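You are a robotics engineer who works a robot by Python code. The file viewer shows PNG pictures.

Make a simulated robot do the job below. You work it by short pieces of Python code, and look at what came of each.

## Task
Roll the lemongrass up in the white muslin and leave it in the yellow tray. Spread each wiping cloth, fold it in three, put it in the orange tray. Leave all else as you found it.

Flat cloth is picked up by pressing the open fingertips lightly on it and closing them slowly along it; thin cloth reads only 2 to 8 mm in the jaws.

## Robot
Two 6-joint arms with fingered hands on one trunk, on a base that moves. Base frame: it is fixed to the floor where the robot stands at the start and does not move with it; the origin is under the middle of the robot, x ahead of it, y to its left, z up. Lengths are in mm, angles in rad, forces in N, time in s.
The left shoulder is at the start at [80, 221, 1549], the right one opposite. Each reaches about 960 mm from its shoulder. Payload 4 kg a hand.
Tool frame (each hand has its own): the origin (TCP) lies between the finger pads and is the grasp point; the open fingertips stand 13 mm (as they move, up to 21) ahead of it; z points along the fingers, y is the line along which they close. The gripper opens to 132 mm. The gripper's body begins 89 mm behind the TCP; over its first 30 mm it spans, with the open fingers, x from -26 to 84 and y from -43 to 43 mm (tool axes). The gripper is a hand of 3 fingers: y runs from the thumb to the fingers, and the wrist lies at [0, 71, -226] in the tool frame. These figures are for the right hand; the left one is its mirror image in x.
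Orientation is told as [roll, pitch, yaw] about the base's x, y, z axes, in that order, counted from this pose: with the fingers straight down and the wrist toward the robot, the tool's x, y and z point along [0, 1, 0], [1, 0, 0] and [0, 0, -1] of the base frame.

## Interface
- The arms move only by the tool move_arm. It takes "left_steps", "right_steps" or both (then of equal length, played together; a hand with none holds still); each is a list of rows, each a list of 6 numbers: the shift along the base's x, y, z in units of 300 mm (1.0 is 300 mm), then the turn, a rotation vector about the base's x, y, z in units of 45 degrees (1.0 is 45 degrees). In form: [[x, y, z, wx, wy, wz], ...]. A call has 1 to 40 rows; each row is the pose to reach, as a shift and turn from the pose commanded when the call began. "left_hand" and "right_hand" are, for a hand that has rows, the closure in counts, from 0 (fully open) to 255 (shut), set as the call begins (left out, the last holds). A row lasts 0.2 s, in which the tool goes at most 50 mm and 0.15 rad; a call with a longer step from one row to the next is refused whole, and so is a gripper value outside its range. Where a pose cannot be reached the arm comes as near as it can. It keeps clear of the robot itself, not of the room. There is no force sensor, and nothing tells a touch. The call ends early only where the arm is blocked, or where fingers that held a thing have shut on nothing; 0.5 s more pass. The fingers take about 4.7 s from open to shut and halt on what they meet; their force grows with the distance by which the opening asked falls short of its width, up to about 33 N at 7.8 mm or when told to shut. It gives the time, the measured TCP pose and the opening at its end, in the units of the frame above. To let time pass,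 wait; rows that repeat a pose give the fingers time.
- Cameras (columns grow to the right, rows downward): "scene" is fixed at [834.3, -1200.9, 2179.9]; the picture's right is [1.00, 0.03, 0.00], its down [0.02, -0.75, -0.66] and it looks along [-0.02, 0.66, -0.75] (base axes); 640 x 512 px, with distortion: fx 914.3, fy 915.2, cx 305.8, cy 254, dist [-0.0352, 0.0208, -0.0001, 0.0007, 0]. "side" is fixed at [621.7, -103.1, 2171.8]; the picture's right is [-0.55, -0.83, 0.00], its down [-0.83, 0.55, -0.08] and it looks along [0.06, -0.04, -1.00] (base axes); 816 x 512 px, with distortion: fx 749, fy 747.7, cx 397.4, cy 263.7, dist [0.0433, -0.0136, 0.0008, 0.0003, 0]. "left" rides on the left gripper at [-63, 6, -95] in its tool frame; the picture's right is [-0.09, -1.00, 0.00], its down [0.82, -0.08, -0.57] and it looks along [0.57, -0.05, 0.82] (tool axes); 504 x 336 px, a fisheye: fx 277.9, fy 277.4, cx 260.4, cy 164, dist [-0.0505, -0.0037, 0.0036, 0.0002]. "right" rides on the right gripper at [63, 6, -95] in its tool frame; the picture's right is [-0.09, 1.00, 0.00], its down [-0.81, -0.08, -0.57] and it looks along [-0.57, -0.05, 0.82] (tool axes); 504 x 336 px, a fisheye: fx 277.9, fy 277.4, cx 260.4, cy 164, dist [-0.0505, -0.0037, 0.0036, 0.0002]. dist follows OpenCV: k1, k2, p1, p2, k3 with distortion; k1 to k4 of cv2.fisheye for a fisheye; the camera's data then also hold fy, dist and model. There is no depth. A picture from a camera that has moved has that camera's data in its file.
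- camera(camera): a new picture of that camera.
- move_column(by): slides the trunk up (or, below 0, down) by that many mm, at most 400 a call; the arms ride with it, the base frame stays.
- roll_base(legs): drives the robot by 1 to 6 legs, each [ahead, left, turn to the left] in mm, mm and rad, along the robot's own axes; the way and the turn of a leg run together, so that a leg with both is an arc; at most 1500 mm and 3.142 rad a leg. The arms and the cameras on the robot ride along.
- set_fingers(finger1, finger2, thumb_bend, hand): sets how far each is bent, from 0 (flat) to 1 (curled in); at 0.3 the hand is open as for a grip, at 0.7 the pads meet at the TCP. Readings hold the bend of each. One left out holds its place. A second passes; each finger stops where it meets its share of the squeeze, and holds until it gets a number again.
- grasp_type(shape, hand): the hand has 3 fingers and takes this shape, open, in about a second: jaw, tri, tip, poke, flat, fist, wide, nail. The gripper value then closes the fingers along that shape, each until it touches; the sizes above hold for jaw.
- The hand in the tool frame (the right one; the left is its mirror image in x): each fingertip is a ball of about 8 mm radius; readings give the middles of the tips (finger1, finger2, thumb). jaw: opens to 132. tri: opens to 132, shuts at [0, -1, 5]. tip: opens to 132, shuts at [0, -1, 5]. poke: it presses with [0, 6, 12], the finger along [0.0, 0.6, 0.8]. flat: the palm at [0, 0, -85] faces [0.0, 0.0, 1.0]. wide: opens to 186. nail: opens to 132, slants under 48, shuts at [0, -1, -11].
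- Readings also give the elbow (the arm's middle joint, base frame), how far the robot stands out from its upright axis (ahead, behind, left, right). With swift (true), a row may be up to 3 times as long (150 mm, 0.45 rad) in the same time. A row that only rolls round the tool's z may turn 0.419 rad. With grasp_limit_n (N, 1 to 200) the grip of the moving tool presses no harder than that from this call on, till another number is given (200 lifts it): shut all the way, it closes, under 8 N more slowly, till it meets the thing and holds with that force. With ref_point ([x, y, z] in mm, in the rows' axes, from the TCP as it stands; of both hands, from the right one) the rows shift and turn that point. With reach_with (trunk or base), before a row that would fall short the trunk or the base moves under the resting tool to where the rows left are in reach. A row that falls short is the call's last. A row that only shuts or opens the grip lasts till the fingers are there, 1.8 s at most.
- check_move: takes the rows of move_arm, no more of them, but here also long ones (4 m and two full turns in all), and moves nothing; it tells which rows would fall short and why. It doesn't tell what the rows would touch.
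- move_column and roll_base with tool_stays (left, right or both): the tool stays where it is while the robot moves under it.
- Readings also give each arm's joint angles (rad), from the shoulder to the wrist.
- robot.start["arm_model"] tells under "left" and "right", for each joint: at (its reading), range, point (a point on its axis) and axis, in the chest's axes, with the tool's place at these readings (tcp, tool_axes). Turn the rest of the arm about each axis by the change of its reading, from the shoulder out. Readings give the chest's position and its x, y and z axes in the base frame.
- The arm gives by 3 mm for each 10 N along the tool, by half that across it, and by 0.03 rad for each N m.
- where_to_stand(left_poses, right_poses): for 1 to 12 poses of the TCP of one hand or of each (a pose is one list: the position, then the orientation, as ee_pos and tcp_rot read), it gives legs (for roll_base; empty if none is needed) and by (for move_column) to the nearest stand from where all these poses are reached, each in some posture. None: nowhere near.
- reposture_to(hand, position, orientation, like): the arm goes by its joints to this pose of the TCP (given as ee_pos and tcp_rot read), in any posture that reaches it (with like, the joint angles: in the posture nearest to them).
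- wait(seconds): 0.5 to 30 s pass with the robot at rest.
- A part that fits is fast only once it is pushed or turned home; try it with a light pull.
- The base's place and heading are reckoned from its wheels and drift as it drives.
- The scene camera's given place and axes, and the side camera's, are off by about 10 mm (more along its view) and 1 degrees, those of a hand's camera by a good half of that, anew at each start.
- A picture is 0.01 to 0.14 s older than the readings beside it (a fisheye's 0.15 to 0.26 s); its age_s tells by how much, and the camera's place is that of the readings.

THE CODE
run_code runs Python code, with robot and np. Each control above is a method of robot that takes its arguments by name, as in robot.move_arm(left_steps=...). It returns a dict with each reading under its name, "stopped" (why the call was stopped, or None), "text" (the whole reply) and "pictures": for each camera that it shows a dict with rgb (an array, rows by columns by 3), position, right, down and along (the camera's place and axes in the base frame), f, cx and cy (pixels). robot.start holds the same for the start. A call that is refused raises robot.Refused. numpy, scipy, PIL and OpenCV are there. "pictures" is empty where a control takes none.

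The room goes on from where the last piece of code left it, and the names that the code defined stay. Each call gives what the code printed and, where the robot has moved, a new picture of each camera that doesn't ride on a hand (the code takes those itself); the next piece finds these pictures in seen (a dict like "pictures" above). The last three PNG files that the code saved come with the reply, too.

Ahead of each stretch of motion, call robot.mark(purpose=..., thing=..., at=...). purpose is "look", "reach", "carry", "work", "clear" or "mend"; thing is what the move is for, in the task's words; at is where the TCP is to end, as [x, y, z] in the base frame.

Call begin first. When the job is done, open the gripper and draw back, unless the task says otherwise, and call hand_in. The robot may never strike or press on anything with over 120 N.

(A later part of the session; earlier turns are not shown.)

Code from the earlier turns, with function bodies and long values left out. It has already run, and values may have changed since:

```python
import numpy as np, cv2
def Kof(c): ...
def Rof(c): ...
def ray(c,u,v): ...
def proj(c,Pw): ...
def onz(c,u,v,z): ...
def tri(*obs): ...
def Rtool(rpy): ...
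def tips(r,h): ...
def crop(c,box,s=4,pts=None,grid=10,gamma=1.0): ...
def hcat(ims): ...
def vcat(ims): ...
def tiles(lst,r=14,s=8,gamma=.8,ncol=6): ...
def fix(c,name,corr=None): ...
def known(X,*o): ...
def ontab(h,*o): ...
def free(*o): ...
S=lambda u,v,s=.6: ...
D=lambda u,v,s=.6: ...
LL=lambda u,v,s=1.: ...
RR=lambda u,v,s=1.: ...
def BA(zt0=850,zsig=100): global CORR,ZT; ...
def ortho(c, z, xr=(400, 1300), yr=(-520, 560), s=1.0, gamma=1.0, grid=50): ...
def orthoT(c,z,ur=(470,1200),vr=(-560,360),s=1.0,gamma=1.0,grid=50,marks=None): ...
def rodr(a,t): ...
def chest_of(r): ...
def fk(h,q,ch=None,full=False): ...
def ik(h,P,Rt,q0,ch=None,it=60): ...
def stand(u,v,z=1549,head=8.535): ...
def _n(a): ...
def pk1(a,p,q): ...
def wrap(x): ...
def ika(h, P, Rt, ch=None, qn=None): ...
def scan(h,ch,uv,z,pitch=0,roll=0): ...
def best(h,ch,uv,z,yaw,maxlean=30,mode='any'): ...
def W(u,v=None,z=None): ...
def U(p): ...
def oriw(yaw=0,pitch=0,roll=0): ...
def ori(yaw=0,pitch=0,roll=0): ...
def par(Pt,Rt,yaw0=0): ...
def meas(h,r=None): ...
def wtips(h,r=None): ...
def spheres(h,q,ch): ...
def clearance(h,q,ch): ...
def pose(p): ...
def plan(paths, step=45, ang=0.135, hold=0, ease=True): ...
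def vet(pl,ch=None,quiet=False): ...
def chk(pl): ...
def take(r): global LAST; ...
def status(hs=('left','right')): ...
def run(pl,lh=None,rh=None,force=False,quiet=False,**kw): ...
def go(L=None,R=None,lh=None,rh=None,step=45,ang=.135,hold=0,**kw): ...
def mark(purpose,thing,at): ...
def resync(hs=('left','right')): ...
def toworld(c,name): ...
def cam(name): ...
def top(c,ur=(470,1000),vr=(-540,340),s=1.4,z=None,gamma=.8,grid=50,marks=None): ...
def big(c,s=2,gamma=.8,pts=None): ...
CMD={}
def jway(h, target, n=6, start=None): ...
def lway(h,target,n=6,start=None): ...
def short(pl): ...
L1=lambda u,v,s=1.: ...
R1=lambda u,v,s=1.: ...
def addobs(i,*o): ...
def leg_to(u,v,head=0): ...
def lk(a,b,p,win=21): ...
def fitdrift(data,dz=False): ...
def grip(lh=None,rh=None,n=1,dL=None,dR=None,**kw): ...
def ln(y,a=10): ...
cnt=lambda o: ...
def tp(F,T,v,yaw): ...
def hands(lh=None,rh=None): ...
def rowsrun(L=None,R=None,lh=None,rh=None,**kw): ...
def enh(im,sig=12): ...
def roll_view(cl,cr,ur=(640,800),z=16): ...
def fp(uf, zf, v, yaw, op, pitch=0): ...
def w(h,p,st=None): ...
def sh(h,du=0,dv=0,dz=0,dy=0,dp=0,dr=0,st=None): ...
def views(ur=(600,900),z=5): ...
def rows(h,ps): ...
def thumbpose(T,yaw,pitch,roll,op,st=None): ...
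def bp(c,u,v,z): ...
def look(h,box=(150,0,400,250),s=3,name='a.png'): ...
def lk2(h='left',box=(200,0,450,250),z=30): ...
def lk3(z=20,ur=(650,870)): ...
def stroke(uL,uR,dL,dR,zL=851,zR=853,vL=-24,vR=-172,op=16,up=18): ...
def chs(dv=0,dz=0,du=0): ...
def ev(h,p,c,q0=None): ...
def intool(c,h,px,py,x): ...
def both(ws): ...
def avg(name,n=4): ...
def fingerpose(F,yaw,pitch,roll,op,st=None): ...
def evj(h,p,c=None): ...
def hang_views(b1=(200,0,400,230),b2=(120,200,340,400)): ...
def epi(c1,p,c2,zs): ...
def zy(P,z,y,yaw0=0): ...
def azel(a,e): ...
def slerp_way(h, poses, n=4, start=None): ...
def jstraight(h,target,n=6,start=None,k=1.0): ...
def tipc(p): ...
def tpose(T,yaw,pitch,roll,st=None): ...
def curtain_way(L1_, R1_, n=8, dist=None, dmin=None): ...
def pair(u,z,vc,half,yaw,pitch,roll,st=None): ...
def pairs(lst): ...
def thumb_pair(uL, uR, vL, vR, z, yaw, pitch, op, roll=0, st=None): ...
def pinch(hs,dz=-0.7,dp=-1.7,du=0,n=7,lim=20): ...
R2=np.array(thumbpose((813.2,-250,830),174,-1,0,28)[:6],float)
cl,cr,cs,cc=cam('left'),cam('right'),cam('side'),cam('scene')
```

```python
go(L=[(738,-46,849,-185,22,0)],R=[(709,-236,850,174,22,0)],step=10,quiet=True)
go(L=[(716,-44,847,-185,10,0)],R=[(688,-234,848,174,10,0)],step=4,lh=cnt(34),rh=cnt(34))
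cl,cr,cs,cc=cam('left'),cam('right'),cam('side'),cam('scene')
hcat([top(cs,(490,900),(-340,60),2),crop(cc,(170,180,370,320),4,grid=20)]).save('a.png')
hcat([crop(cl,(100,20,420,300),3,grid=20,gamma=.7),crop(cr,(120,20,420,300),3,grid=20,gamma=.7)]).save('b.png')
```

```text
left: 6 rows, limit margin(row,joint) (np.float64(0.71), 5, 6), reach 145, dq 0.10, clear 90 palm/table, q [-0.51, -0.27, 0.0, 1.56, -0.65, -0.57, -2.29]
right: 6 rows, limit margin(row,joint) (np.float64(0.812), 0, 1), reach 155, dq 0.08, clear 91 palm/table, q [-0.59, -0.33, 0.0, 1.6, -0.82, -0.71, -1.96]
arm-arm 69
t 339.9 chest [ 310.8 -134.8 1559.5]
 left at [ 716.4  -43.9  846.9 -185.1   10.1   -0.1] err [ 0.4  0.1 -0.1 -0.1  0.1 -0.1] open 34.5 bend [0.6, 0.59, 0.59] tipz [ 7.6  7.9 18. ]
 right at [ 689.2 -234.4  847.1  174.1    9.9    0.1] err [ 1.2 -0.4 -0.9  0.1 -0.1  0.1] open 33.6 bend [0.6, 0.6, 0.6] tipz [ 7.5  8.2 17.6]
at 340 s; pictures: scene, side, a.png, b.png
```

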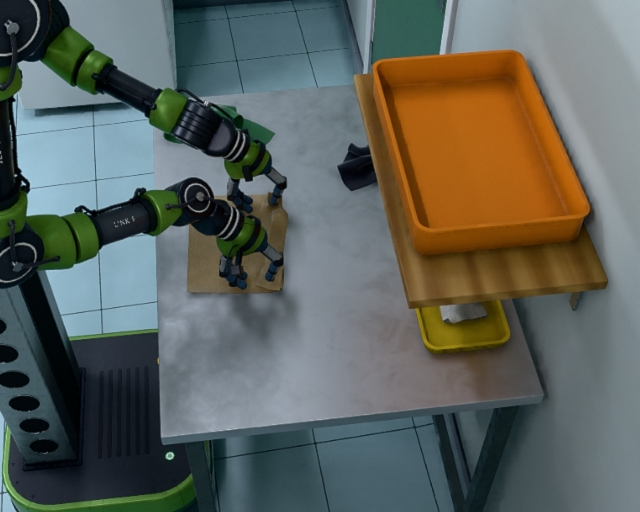

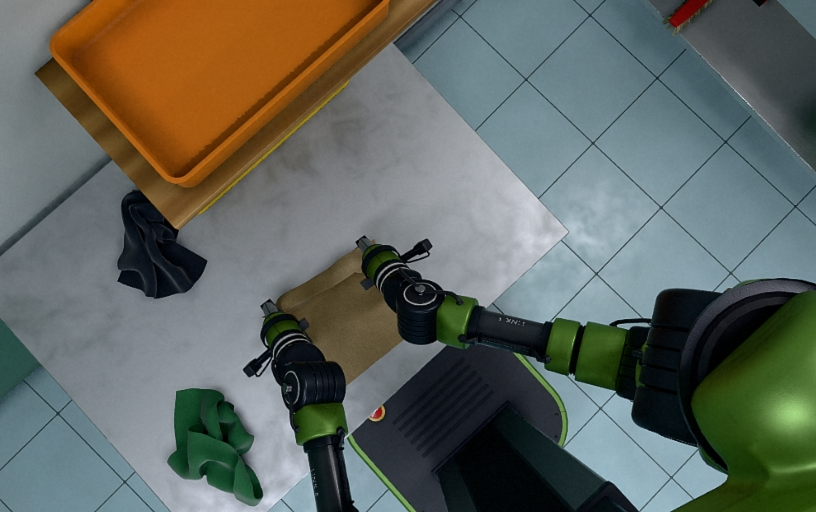

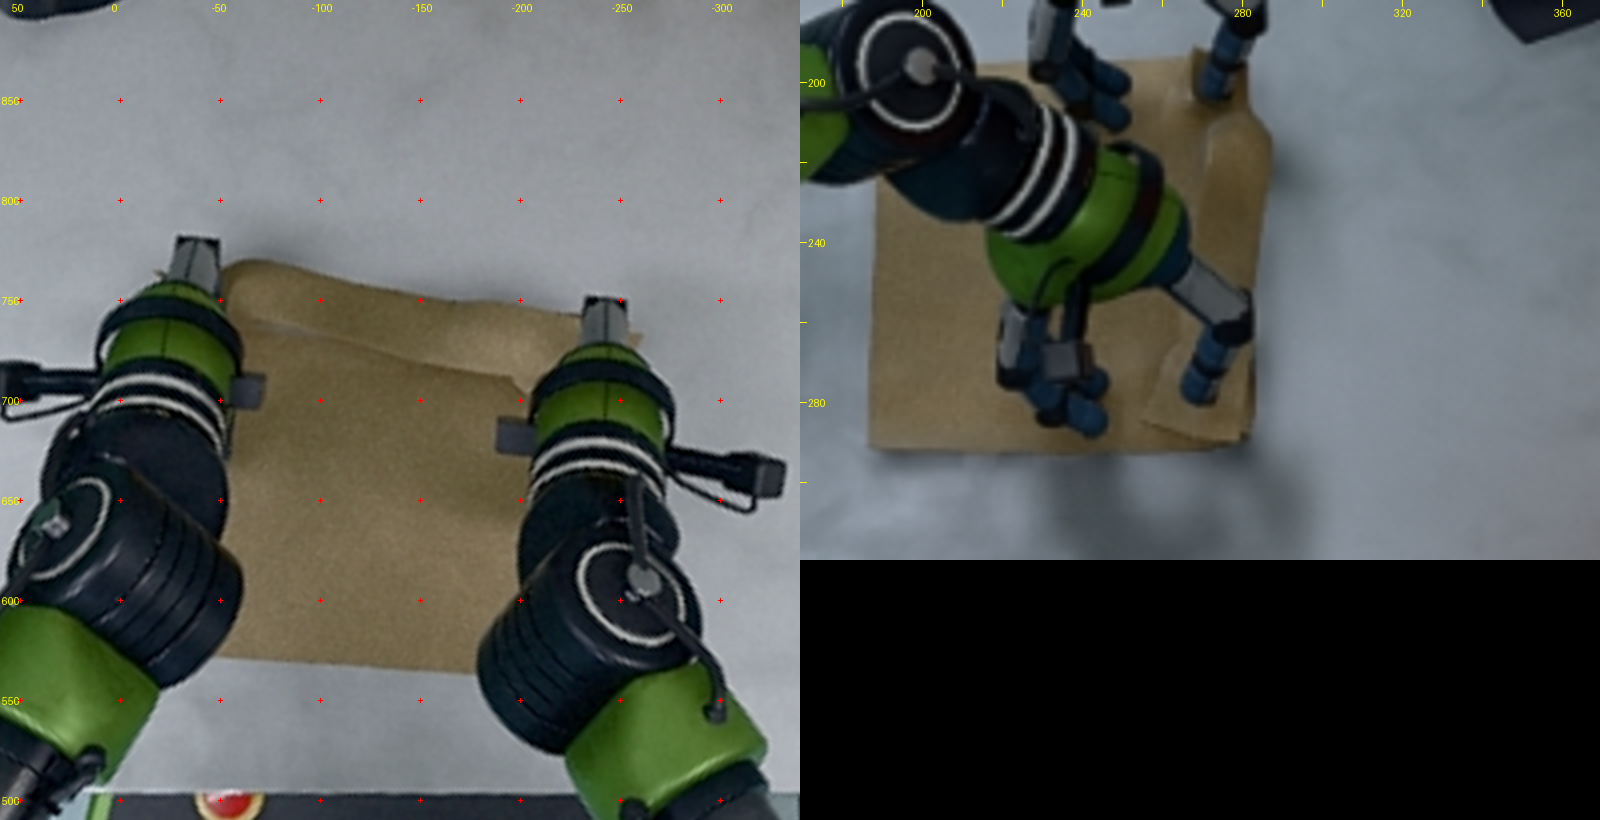

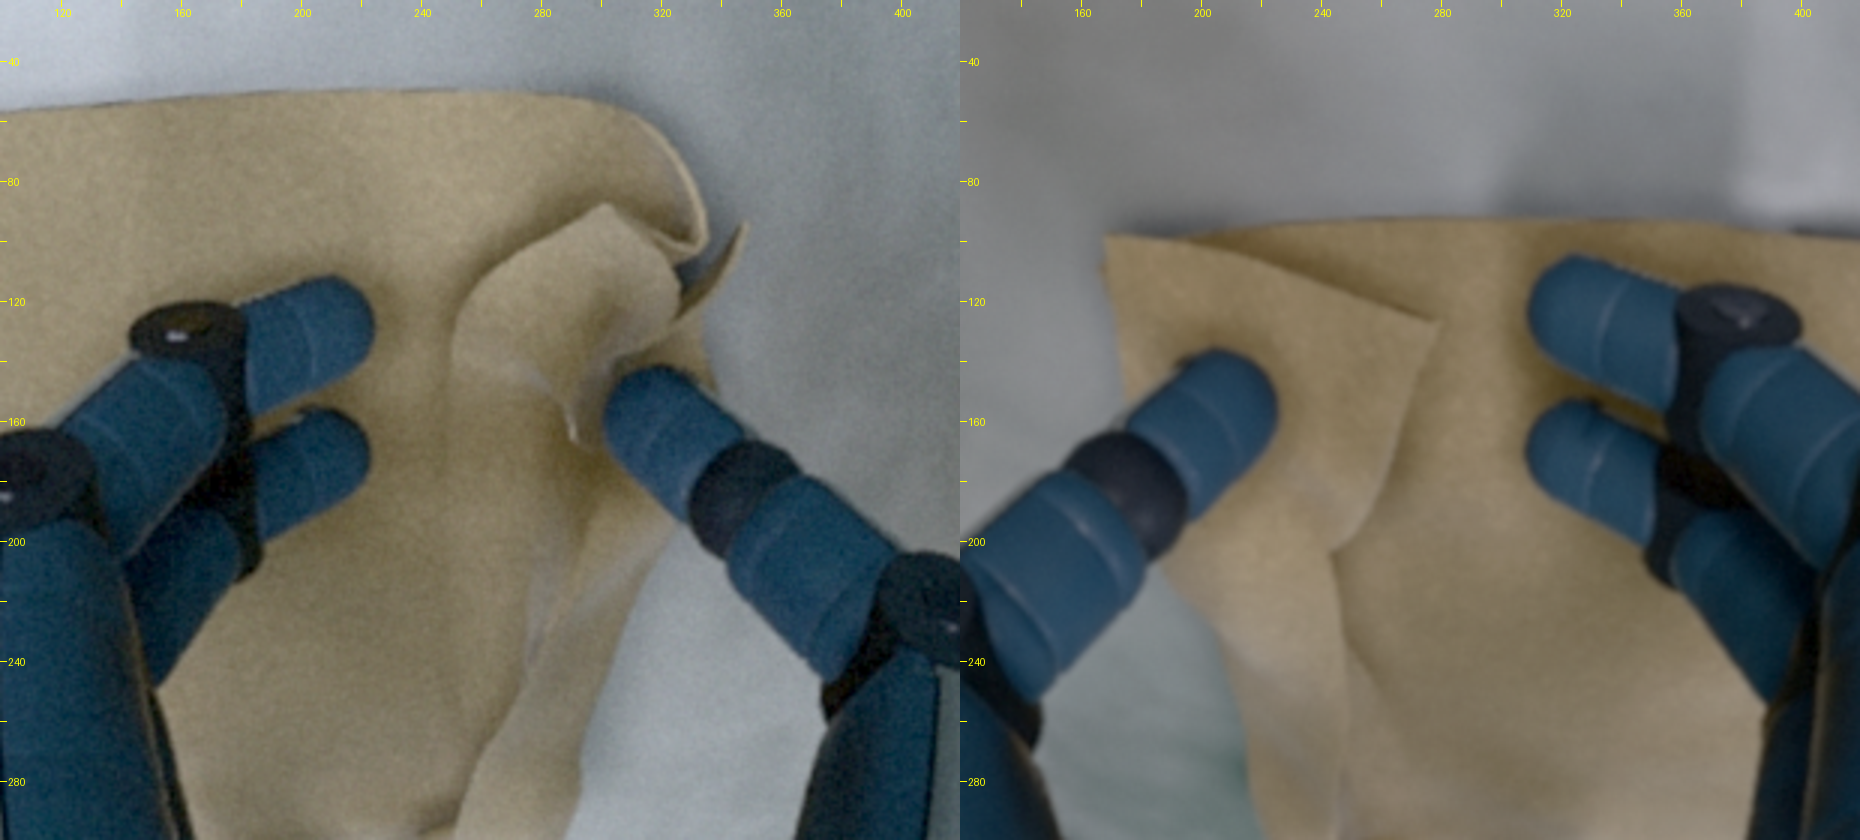

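```python
cl,cr=cam('left'),cam('right')
hcat([top(cl,(640,820),(-120,30),5,z=ZT+10,grid=20,marks=wtips('left')),top(cr,(640,820),(-300,-150),5,z=ZT+10,grid=20,marks=wtips('right'))]).save('a.png')
print(wtips('left'),wtips('right'))
```

```text
[[694.4 -29.4 837.5]
 [691.5 -53.5 837.8]
 [742.1 -45.5 847.8]] [[ 663.6 -244.1  837.4]
 [ 666.7 -219.9  838. ]
 [ 715.5 -237.5  847.5]]
at 340 s; pictures: a.png
```

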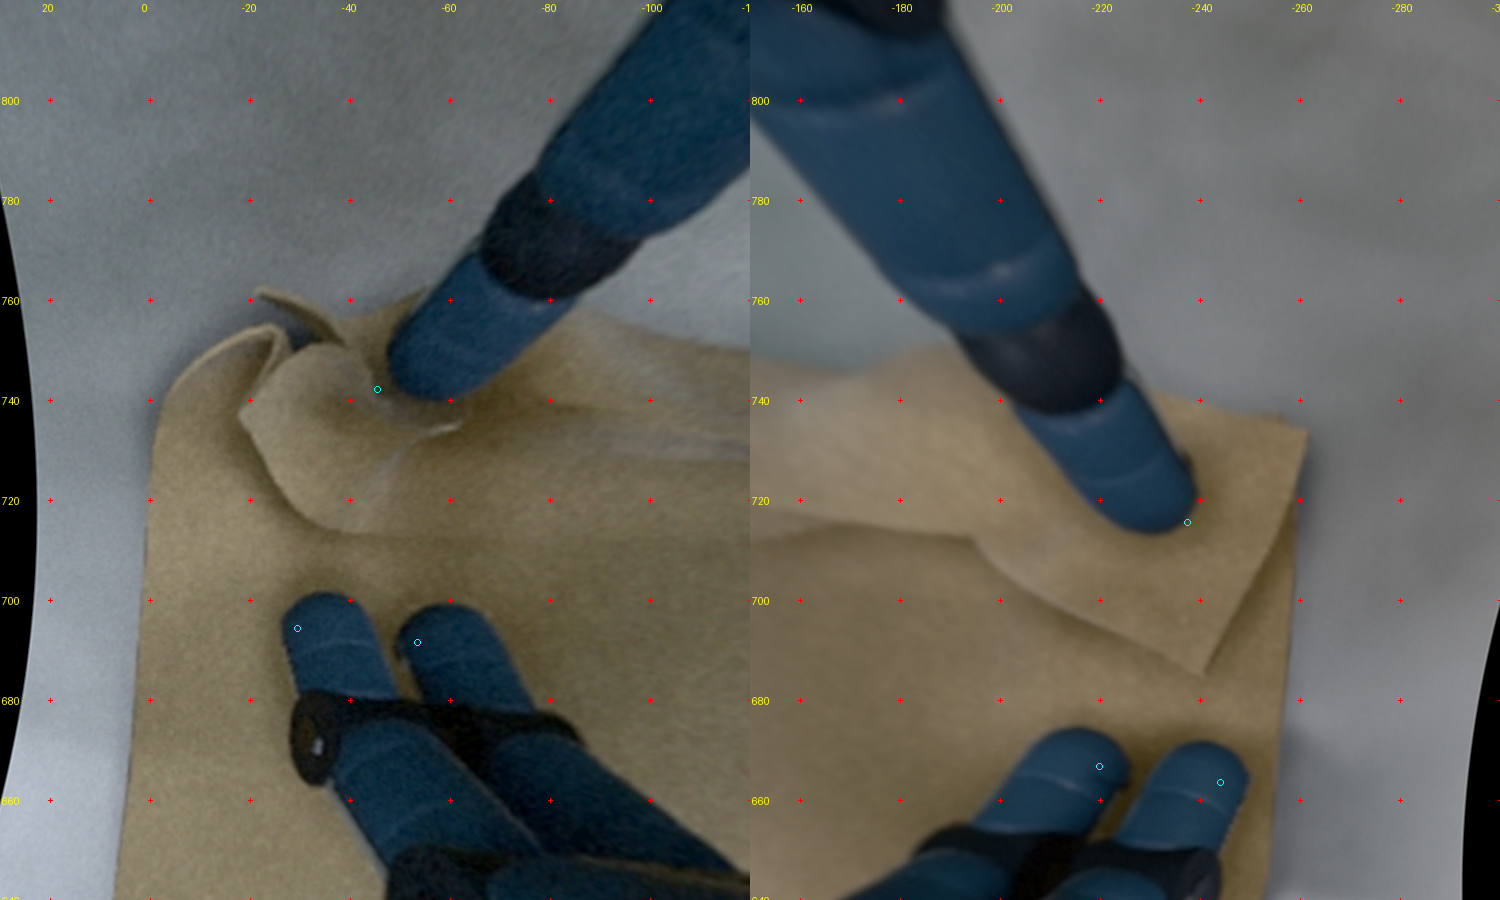

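```python
mark('mend','pull the pleat out of the tan wiping cloth',(750,-234,835))
go(L=[(725,-52,843,-185,4,0),(726,-53,834.2,-185,2,0,5)],R=[(698,-230,844,174,4,0),(699,-230,835.0,174,2,0,5)],step=8,lh=cnt(31),rh=cnt(31))
n=9
pl={'left':np.array([(726+24*(i+1)/n,-53-1*(i+1)/n,834.2,-185,2-2*(i+1)/n,0) for i in range(n)]),'right':np.array([(699+24*(i+1)/n,-230-3*(i+1)/n,835.0,174,2-2*(i+1)/n,0) for i in range(n)])}
run(pl,lh=cnt(80),rh=cnt(80))
cl,cr,cs,cc=cam('left'),cam('right'),cam('side'),cam('scene')
hcat([top(cs,(490,900),(-340,60),2),crop(cc,(170,180,370,320),4,grid=20)]).save('a.png')
hcat([crop(cl,(100,20,420,300),3,grid=20,gamma=.7),crop(cr,(120,20,420,300),3,grid=20,gamma=.7)]).save('b.png')
```

```text
left: 4 rows, limit margin(row,joint) (np.float64(0.5), 3, 6), reach 139, dq 0.10, clear 82 palm/table, q [-0.47, -0.17, 0.0, 1.47, -0.43, -0.66, -2.5]
right: 4 rows, limit margin(row,joint) (np.float64(0.804), 3, 6), reach 151, dq 0.11, clear 83 palm/table, q [-0.52, -0.23, 0.0, 1.53, -0.59, -0.76, -2.2]
arm-arm 47
t 341.2 chest [ 310.2 -134.8 1559.7]
 left at [ 726.8  -53.2  835.7 -185.1    2.2   -0.1] err [ 0.8 -0.2  1.5 -0.1  0.2 -0.1] open 32.2 bend [0.61, 0.61, 0.6] tipz [-0.5  0.3  3.1]
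 right at [ 700.2 -230.   836.1  174.1    1.9    0.1] err [ 1.2  0.   1.1  0.1 -0.1  0.1] open 31.7 bend [0.61, 0.61, 0.6] tipz [0.4 1.6 3. ]
left: 9 rows, limit margin(row,joint) (np.float64(0.407), 8, 6), reach 125, dq 0.01, clear 82 palm/table, q [-0.43, -0.1, 0.0, 1.41, -0.35, -0.68, -2.59]
right: 9 rows, limit margin(row,joint) (np.float64(0.69), 8, 6), reach 139, dq 0.01, clear 83 palm/table, q [-0.45, -0.16, 0.0, 1.48, -0.51, -0.76, -2.31]
arm-arm 46
t 343.7 chest [ 310.7 -134.6 1559.5]
 left at [ 750.3  -54.   835.  -185.1   -0.3    0. ] err [ 0.3  0.   0.8 -0.1 -0.3  0. ] open 78.9 bend [0.47, 0.46, 0.46] tipz [-0.1  0.1  0.7]
 right at [ 724.  -233.1  835.3  174.1   -0.5    0.2] err [ 1.  -0.1  0.3  0.1 -0.5  0.2] open 80.5 bend [0.46, 0.46, 0.45] tipz [ 0.  -0.6  0.6]
at 344 s; pictures: scene, side, a.png, b.png
```

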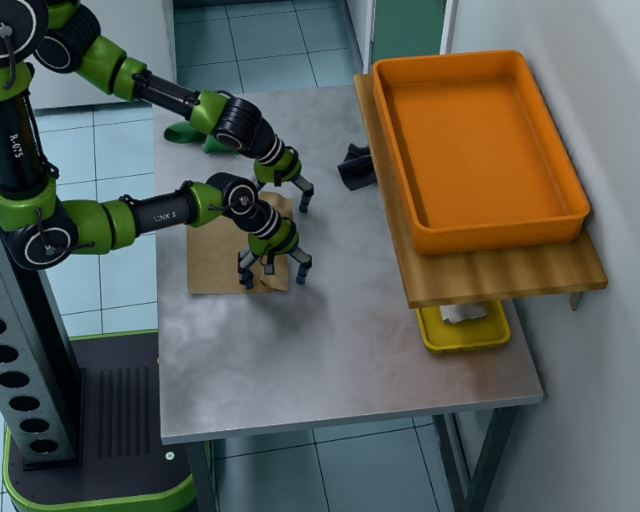

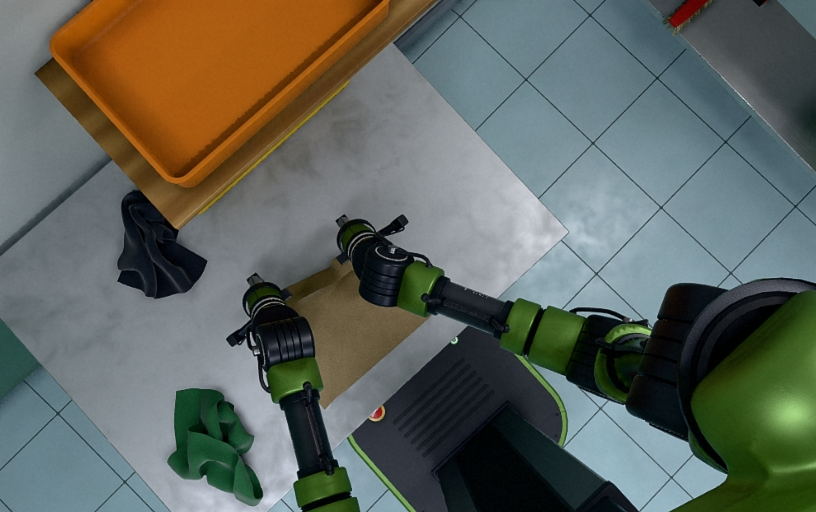

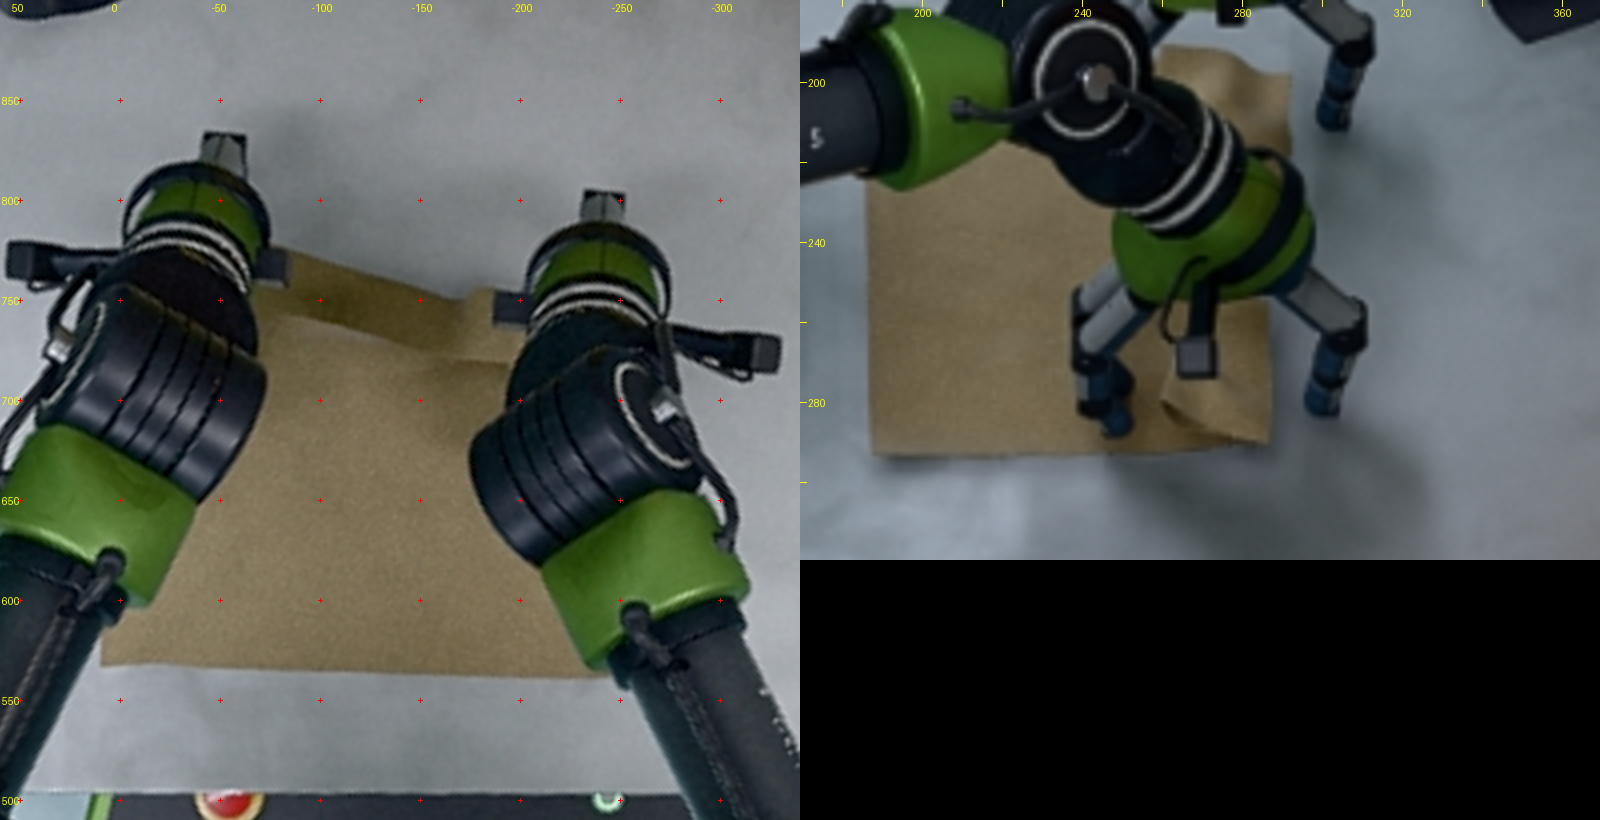

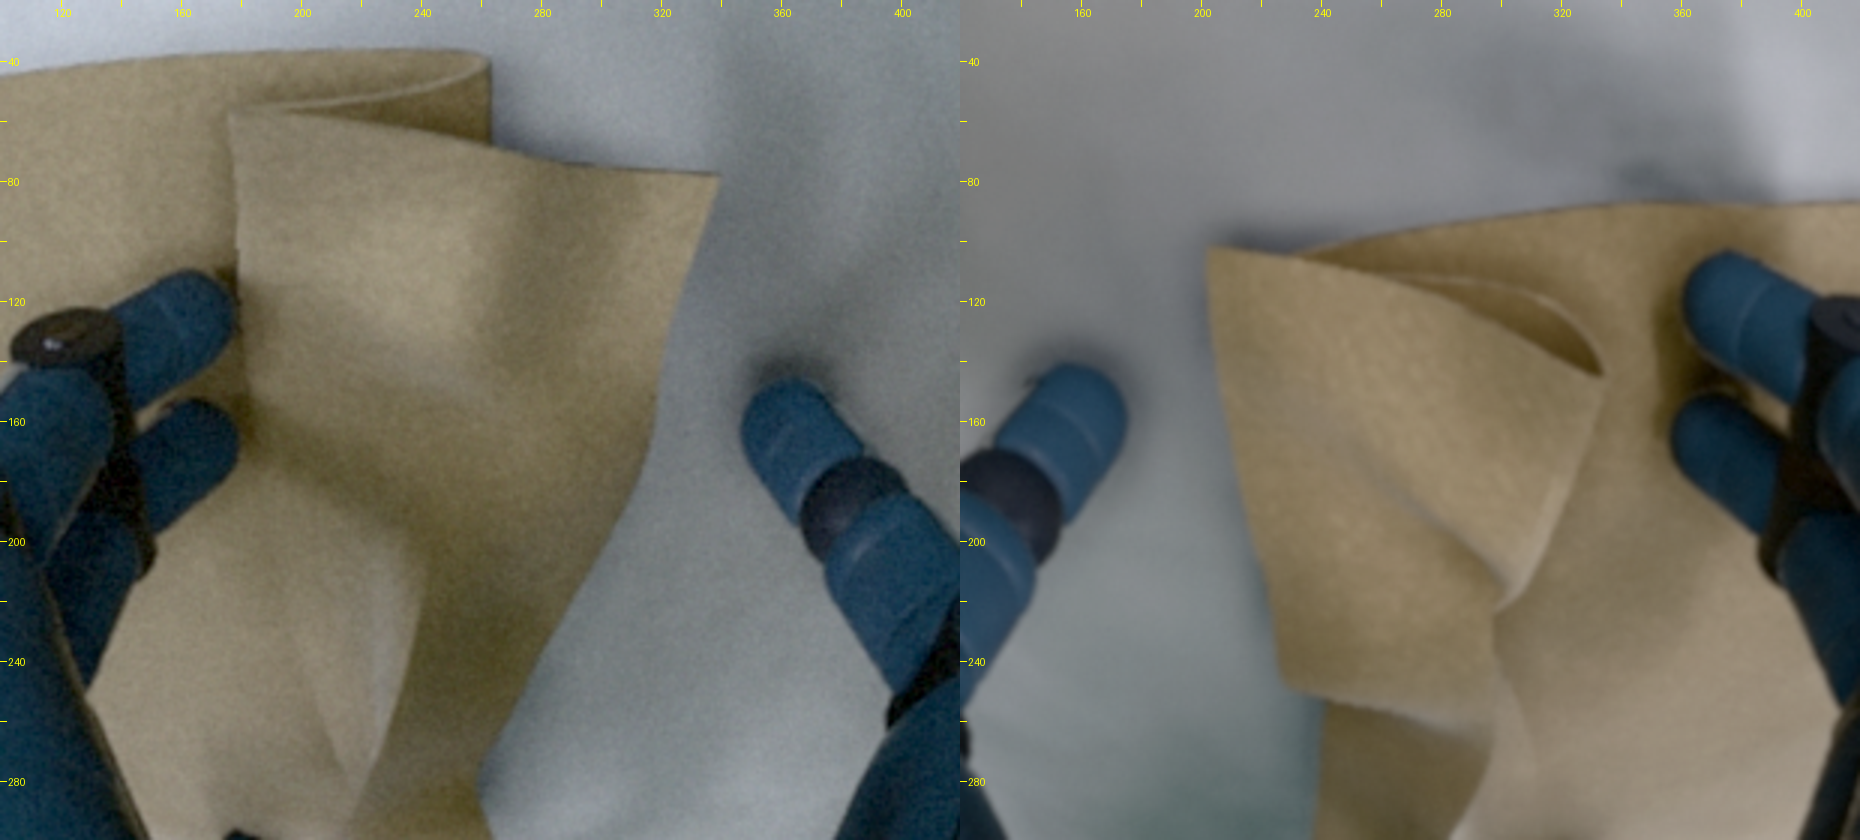

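```python
print(tri((cr,202,101),(cc,287,290.3)),tri((cl,339.5,78),(cc,292,197.7)))
hcat([top(cl,(660,840),(-120,30),5,z=ZT+3,grid=20,marks=wtips('left')),top(cr,(660,840),(-300,-150),5,z=ZT+6,grid=20,marks=wtips('right'))]).save('a.png')
```

```text
(array([ 745.2, -260.7,  830. ]), [0.8, 0.8]) (array([783.6, -19.5, 824. ]), [0.0, 0.0])
at 344 s; pictures: a.png
```

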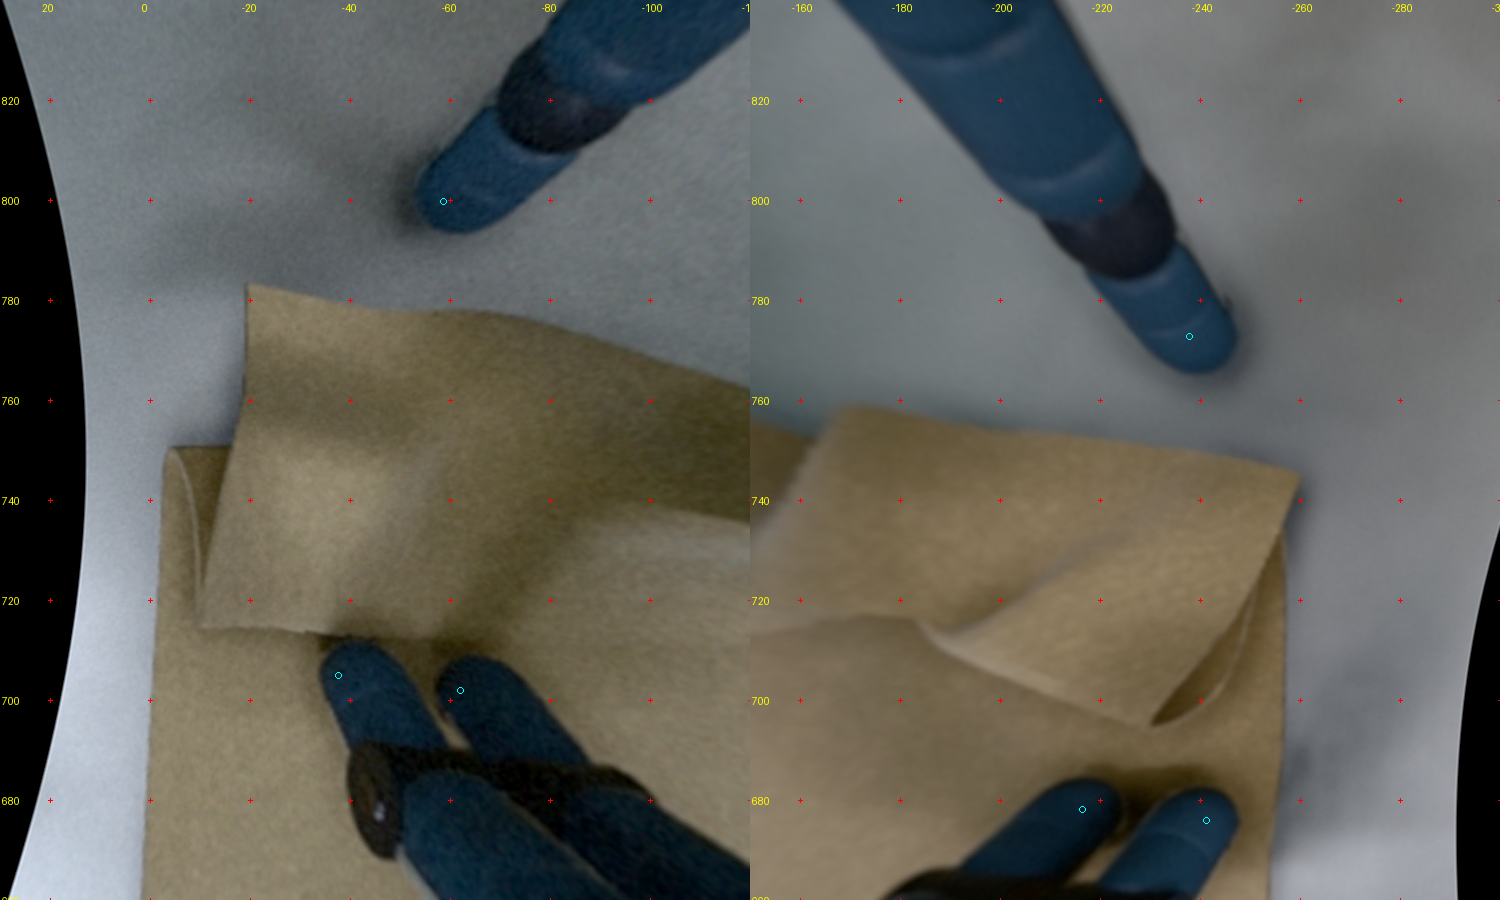

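```python
mark('mend','pull the pleat out of the tan wiping cloth',(750,-237,835))
go(L=[(750,-54,848,-185,4,0,13),(738,-52,852,-185,5,0,4),(734,-51,845,-185,2,0,4),(734,-51,833.2,-185,-.6,0,6)],
   R=[(723,-233,849,174,4,0,13),(712,-233,853,174,5,0,4),(708,-233,846,174,2,0,4),(708,-233,834.0,174,-.8,0,6)],lh=cnt(45),rh=cnt(47))
n=15;a=np.linspace(0,1,n+1)[1:]
pl={'left':np.array([(734+38*x,-51-1*x,833.2,-185,-.6,0) for x in a]),'right':np.array([(708+42*x,-233-5*x,834.0,174,-.8,0) for x in a])}
run(pl,lh=cnt(122),rh=0)
cl,cr,cs,cc=cam('left'),cam('right'),cam('side'),cam('scene')
hcat([top(cs,(490,900),(-340,60),2),crop(cc,(170,180,370,320),4,grid=20)]).save('a.png')
hcat([top(cl,(660,880),(-150,30),4,z=ZT+2,grid=20,marks=wtips('left')),top(cr,(660,880),(-310,-130),4,z=ZT+2,grid=20,marks=wtips('right'))]).save('b.png')
```

```text
left: 9 rows, limit margin(row,joint) (np.float64(0.416), 8, 6), reach 133, dq 0.03, clear 81 palm/table, q [-0.44, -0.13, 0.0, 1.44, -0.35, -0.69, -2.59]
right: 9 rows, limit margin(row,joint) (np.float64(0.703), 8, 6), reach 145, dq 0.03, clear 82 palm/table, q [-0.47, -0.19, 0.0, 1.5, -0.51, -0.78, -2.3]
arm-arm 48
t 346.3 chest [ 309.9 -134.8 1559.7]
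 left at [ 734.8  -51.4  835.4 -185.1   -0.5   -0.2] err [ 0.8 -0.4  2.2 -0.1  0.1 -0.2] open 44.6 bend [0.57, 0.57, 0.56] tipz [0.7 1.1 0.9]
 right at [ 710.3 -232.9  836.4  174.1   -0.4    0.2] err [2.3 0.1 2.4 0.1 0.4 0.2] open 47.1 bend [0.56, 0.56, 0.56] tipz [2.1 1.4 1.7]
left: 15 rows, limit margin(row,joint) (np.float64(0.351), 14, 6), reach 113, dq 0.01, clear 81 palm/table, q [-0.39, -0.04, 0.0, 1.35, -0.31, -0.67, -2.65]
right: 15 rows, limit margin(row,joint) (np.float64(0.61), 14, 6), reach 125, dq 0.01, clear 82 palm/table, q [-0.4, -0.1, 0.0, 1.41, -0.46, -0.75, -2.39]
arm-arm 49
t 349.7 chest [ 311.3 -134.8 1559.6]
 left at [ 771.9  -52.3  833.2 -185.1   -0.7   -0.2] err [-0.1 -0.3  0.  -0.1 -0.1 -0.2] open 121.2 bend [0.33, 0.33, 0.33] tipz [-0.9 -1.2 -1.2]
 right at [ 750.8 -238.3  833.4  174.1   -0.9    0.1] err [ 0.8 -0.3 -0.6  0.1 -0.1  0.1] open 131.8 bend [0.29, 0.29, 0.3] tipz [-0.2 -0.3 -2.7]
at 350 s; pictures: scene, side, a.png, b.png
```

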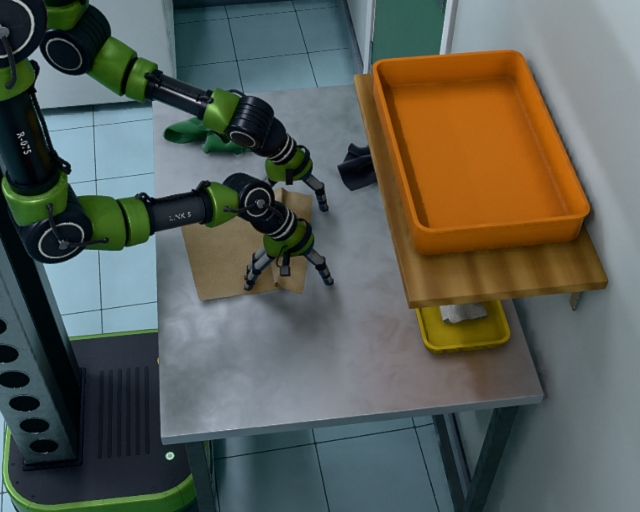

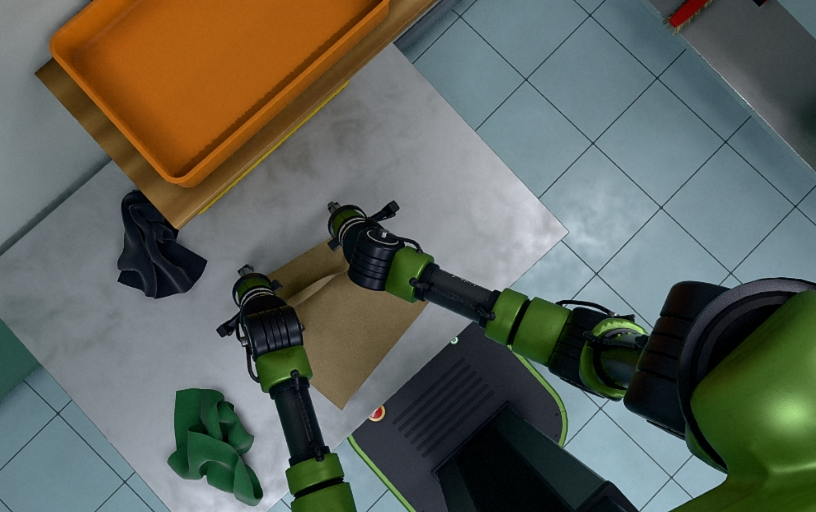

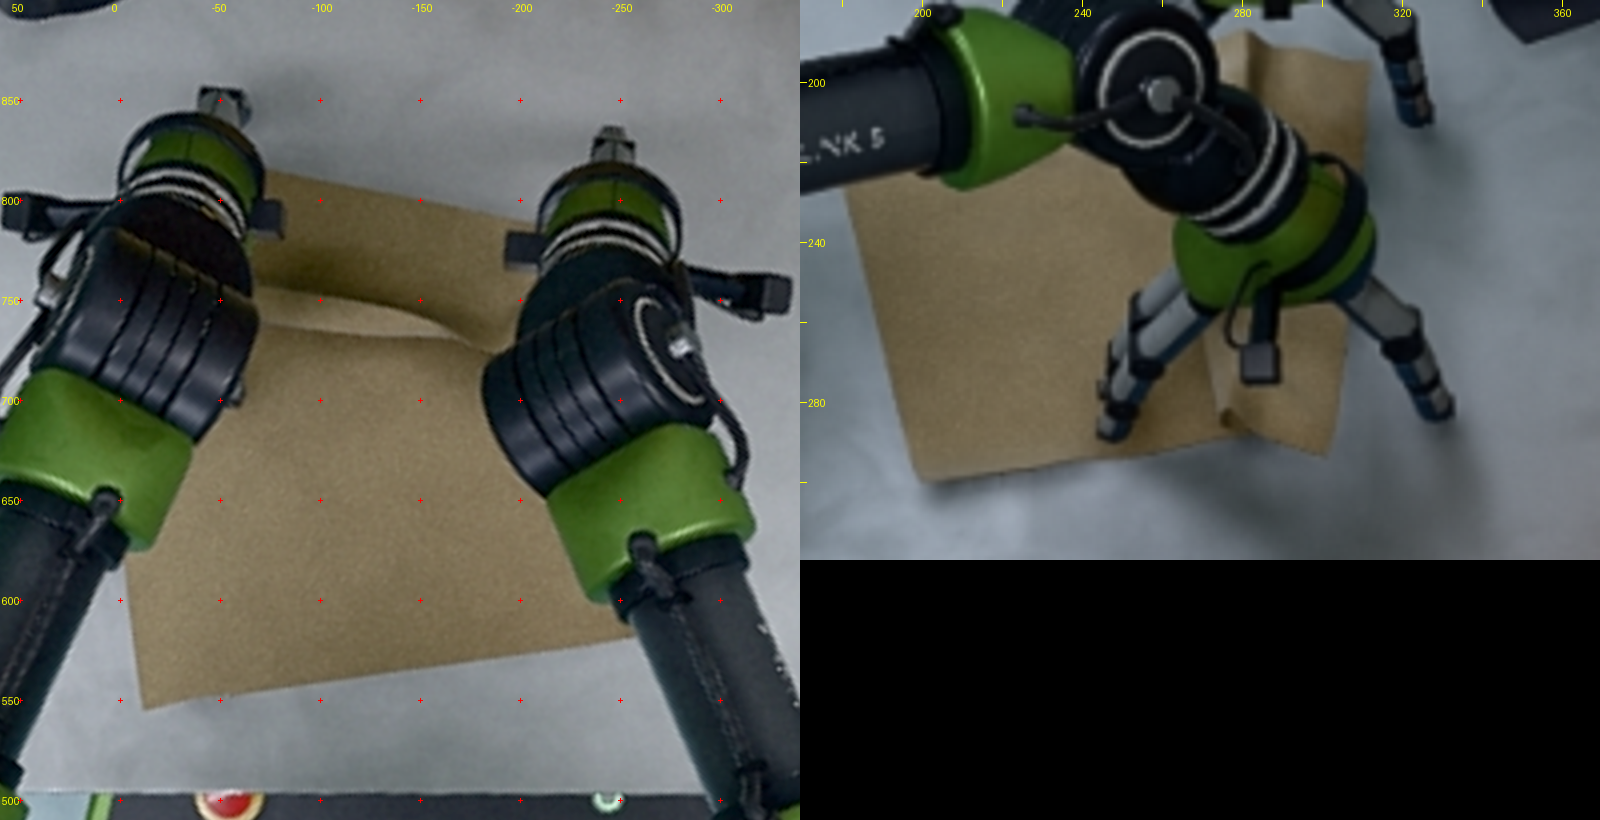

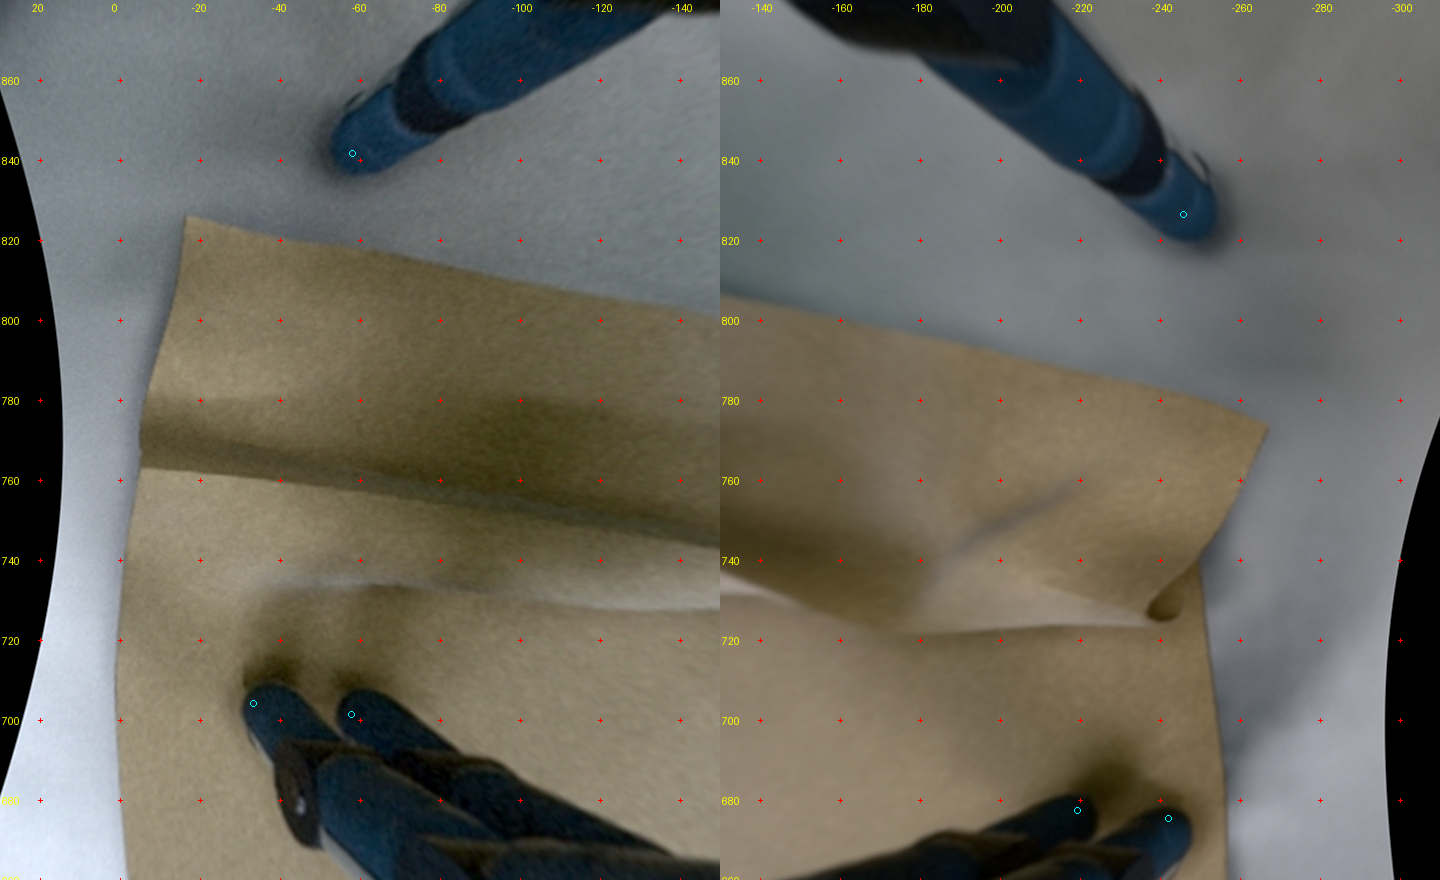

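```python
mark('mend','pull the pleat out of the tan wiping cloth',(737,-228,833))
go(L=[(770,-52,852,-184,0,0,19),(757,-50,858,-182,0,0,1.3),(755,-50,846,-182,0,0,4),(755,-50,832.4,-182,-.6,0,7)],
   R=[(749,-237,853,175,0,0,19),(739,-229,859,177,0,0,1.3),(737,-228,847,177,0,0,4),(737,-228,833.4,177,-.8,0,7)],lh=cnt(60),rh=cnt(42))
cl,cr=cam('left'),cam('right')
hcat([top(cl,(660,880),(-150,30),4,z=ZT+2,grid=20,marks=wtips('left')),top(cr,(660,880),(-310,-130),4,z=ZT+2,grid=20,marks=wtips('right'))]).save('b.png')
```

```text
left: 18 rows, limit margin(row,joint) (np.float64(0.365), 0, 6), reach 121, dq 0.03, clear 80 palm/table, q [-0.42, -0.08, 0.0, 1.39, -0.38, -0.7, -2.54]
right: 18 rows, limit margin(row,joint) (np.float64(0.551), 9, 6), reach 131, dq 0.03, clear 81 palm/table, q [-0.44, -0.12, 0.0, 1.44, -0.45, -0.74, -2.41]
arm-arm 42
t 353.6 chest [ 310.5 -134.6 1559.9]
 left at [ 756.1  -50.6  834.7 -181.9   -0.5   -0.2] err [ 1.1 -0.6  2.3  0.1  0.1 -0.2] open 59.6 bend [0.52, 0.52, 0.52] tipz [-0.4 -0.5  0.3]
 right at [ 739.1 -228.   835.5  176.9   -0.5   -0.1] err [ 2.1 -0.   2.1 -0.1  0.3 -0.1] open 41.4 bend [0.57, 0.58, 0.57] tipz [0.6 0.7 2. ]
at 354 s; pictures: scene, side, b.png
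```

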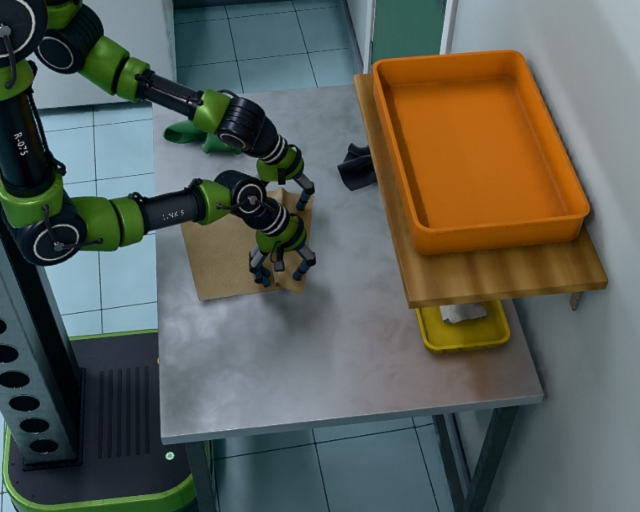

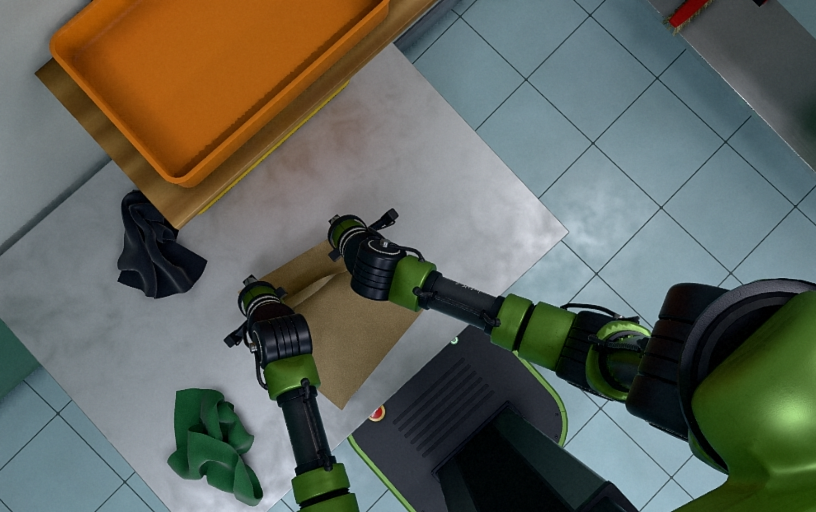

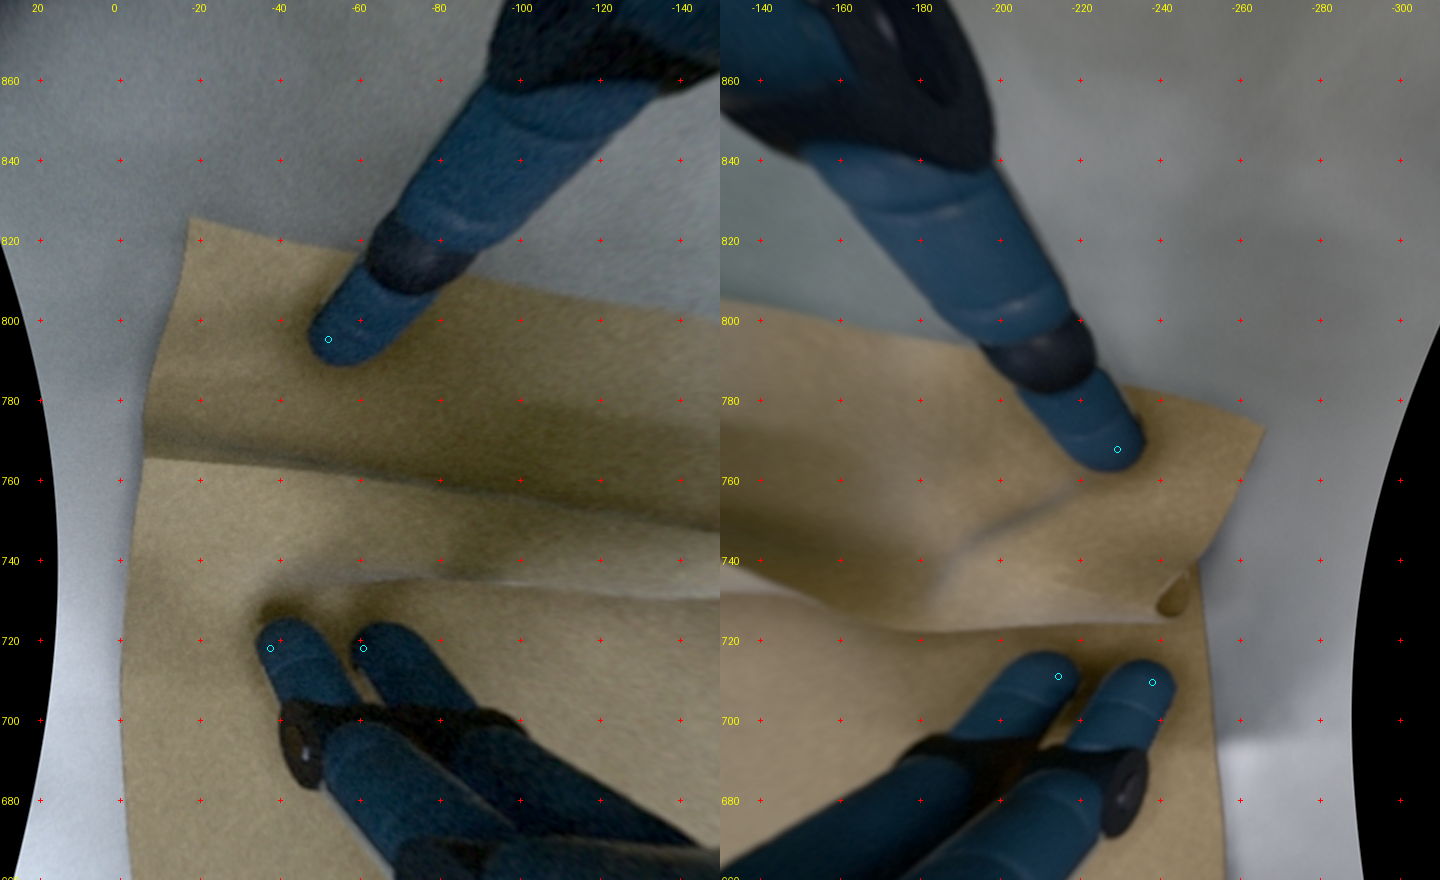

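```python
n=16;a=np.linspace(0,1,n+1)[1:]
def zoff(op): return -np.interp(op,[0,45,80,120,132],[0,0,.7,2.8,3.6])
pl={'left':np.array([(755,-50,832.4+zoff(min(96,60+90*x)),-182,-.6,0) for x in a]),'right':np.array([(737,-228-6*x,833.4+zoff(min(130,42+90*x+8)),177,-.8+.5*x,0) for x in a])}
run(pl,lh=cnt(96),rh=cnt(130))
cl,cr,cs,cc=cam('left'),cam('right'),cam('side'),cam('scene')
hcat([top(cs,(490,900),(-340,60),2),top(cc,(490,900),(-340,60),2)]).save('a.png')
hcat([top(cl,(660,880),(-150,30),4,z=ZT+2,grid=20,marks=wtips('left')),top(cr,(660,880),(-310,-130),4,z=ZT+2,grid=20,marks=wtips('right'))]).save('b.png')
```

```text
left: 16 rows, limit margin(row,joint) (np.float64(0.465), 0, 6), reach 119, dq 0.00, clear 79 palm/table, q [-0.42, -0.08, 0.0, 1.38, -0.38, -0.69, -2.54]
right: 16 rows, limit margin(row,joint) (np.float64(0.585), 14, 6), reach 129, dq 0.00, clear 78 palm/table, q [-0.42, -0.13, 0.0, 1.43, -0.45, -0.72, -2.42]
arm-arm 43
t 357.8 chest [ 309.1 -134.1 1559.6]
 left at [ 755.7  -50.4  834.5 -181.9   -0.4   -0.2] err [ 0.7 -0.4  3.6  0.1  0.2 -0.2] open 43.5 bend [0.57, 0.56, 0.58] tipz [-0.7  0.2  0.3]
 right at [ 739.3 -232.1  833.8  176.9   -0.1    0.2] err [ 2.3  1.9  3.9 -0.1  0.2  0.2] open 129.5 bend [0.31, 0.31, 0.3] tipz [-0.9 -0.3 -0.2]
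at 358 s; pictures: scene, side, a.png, b.png
```

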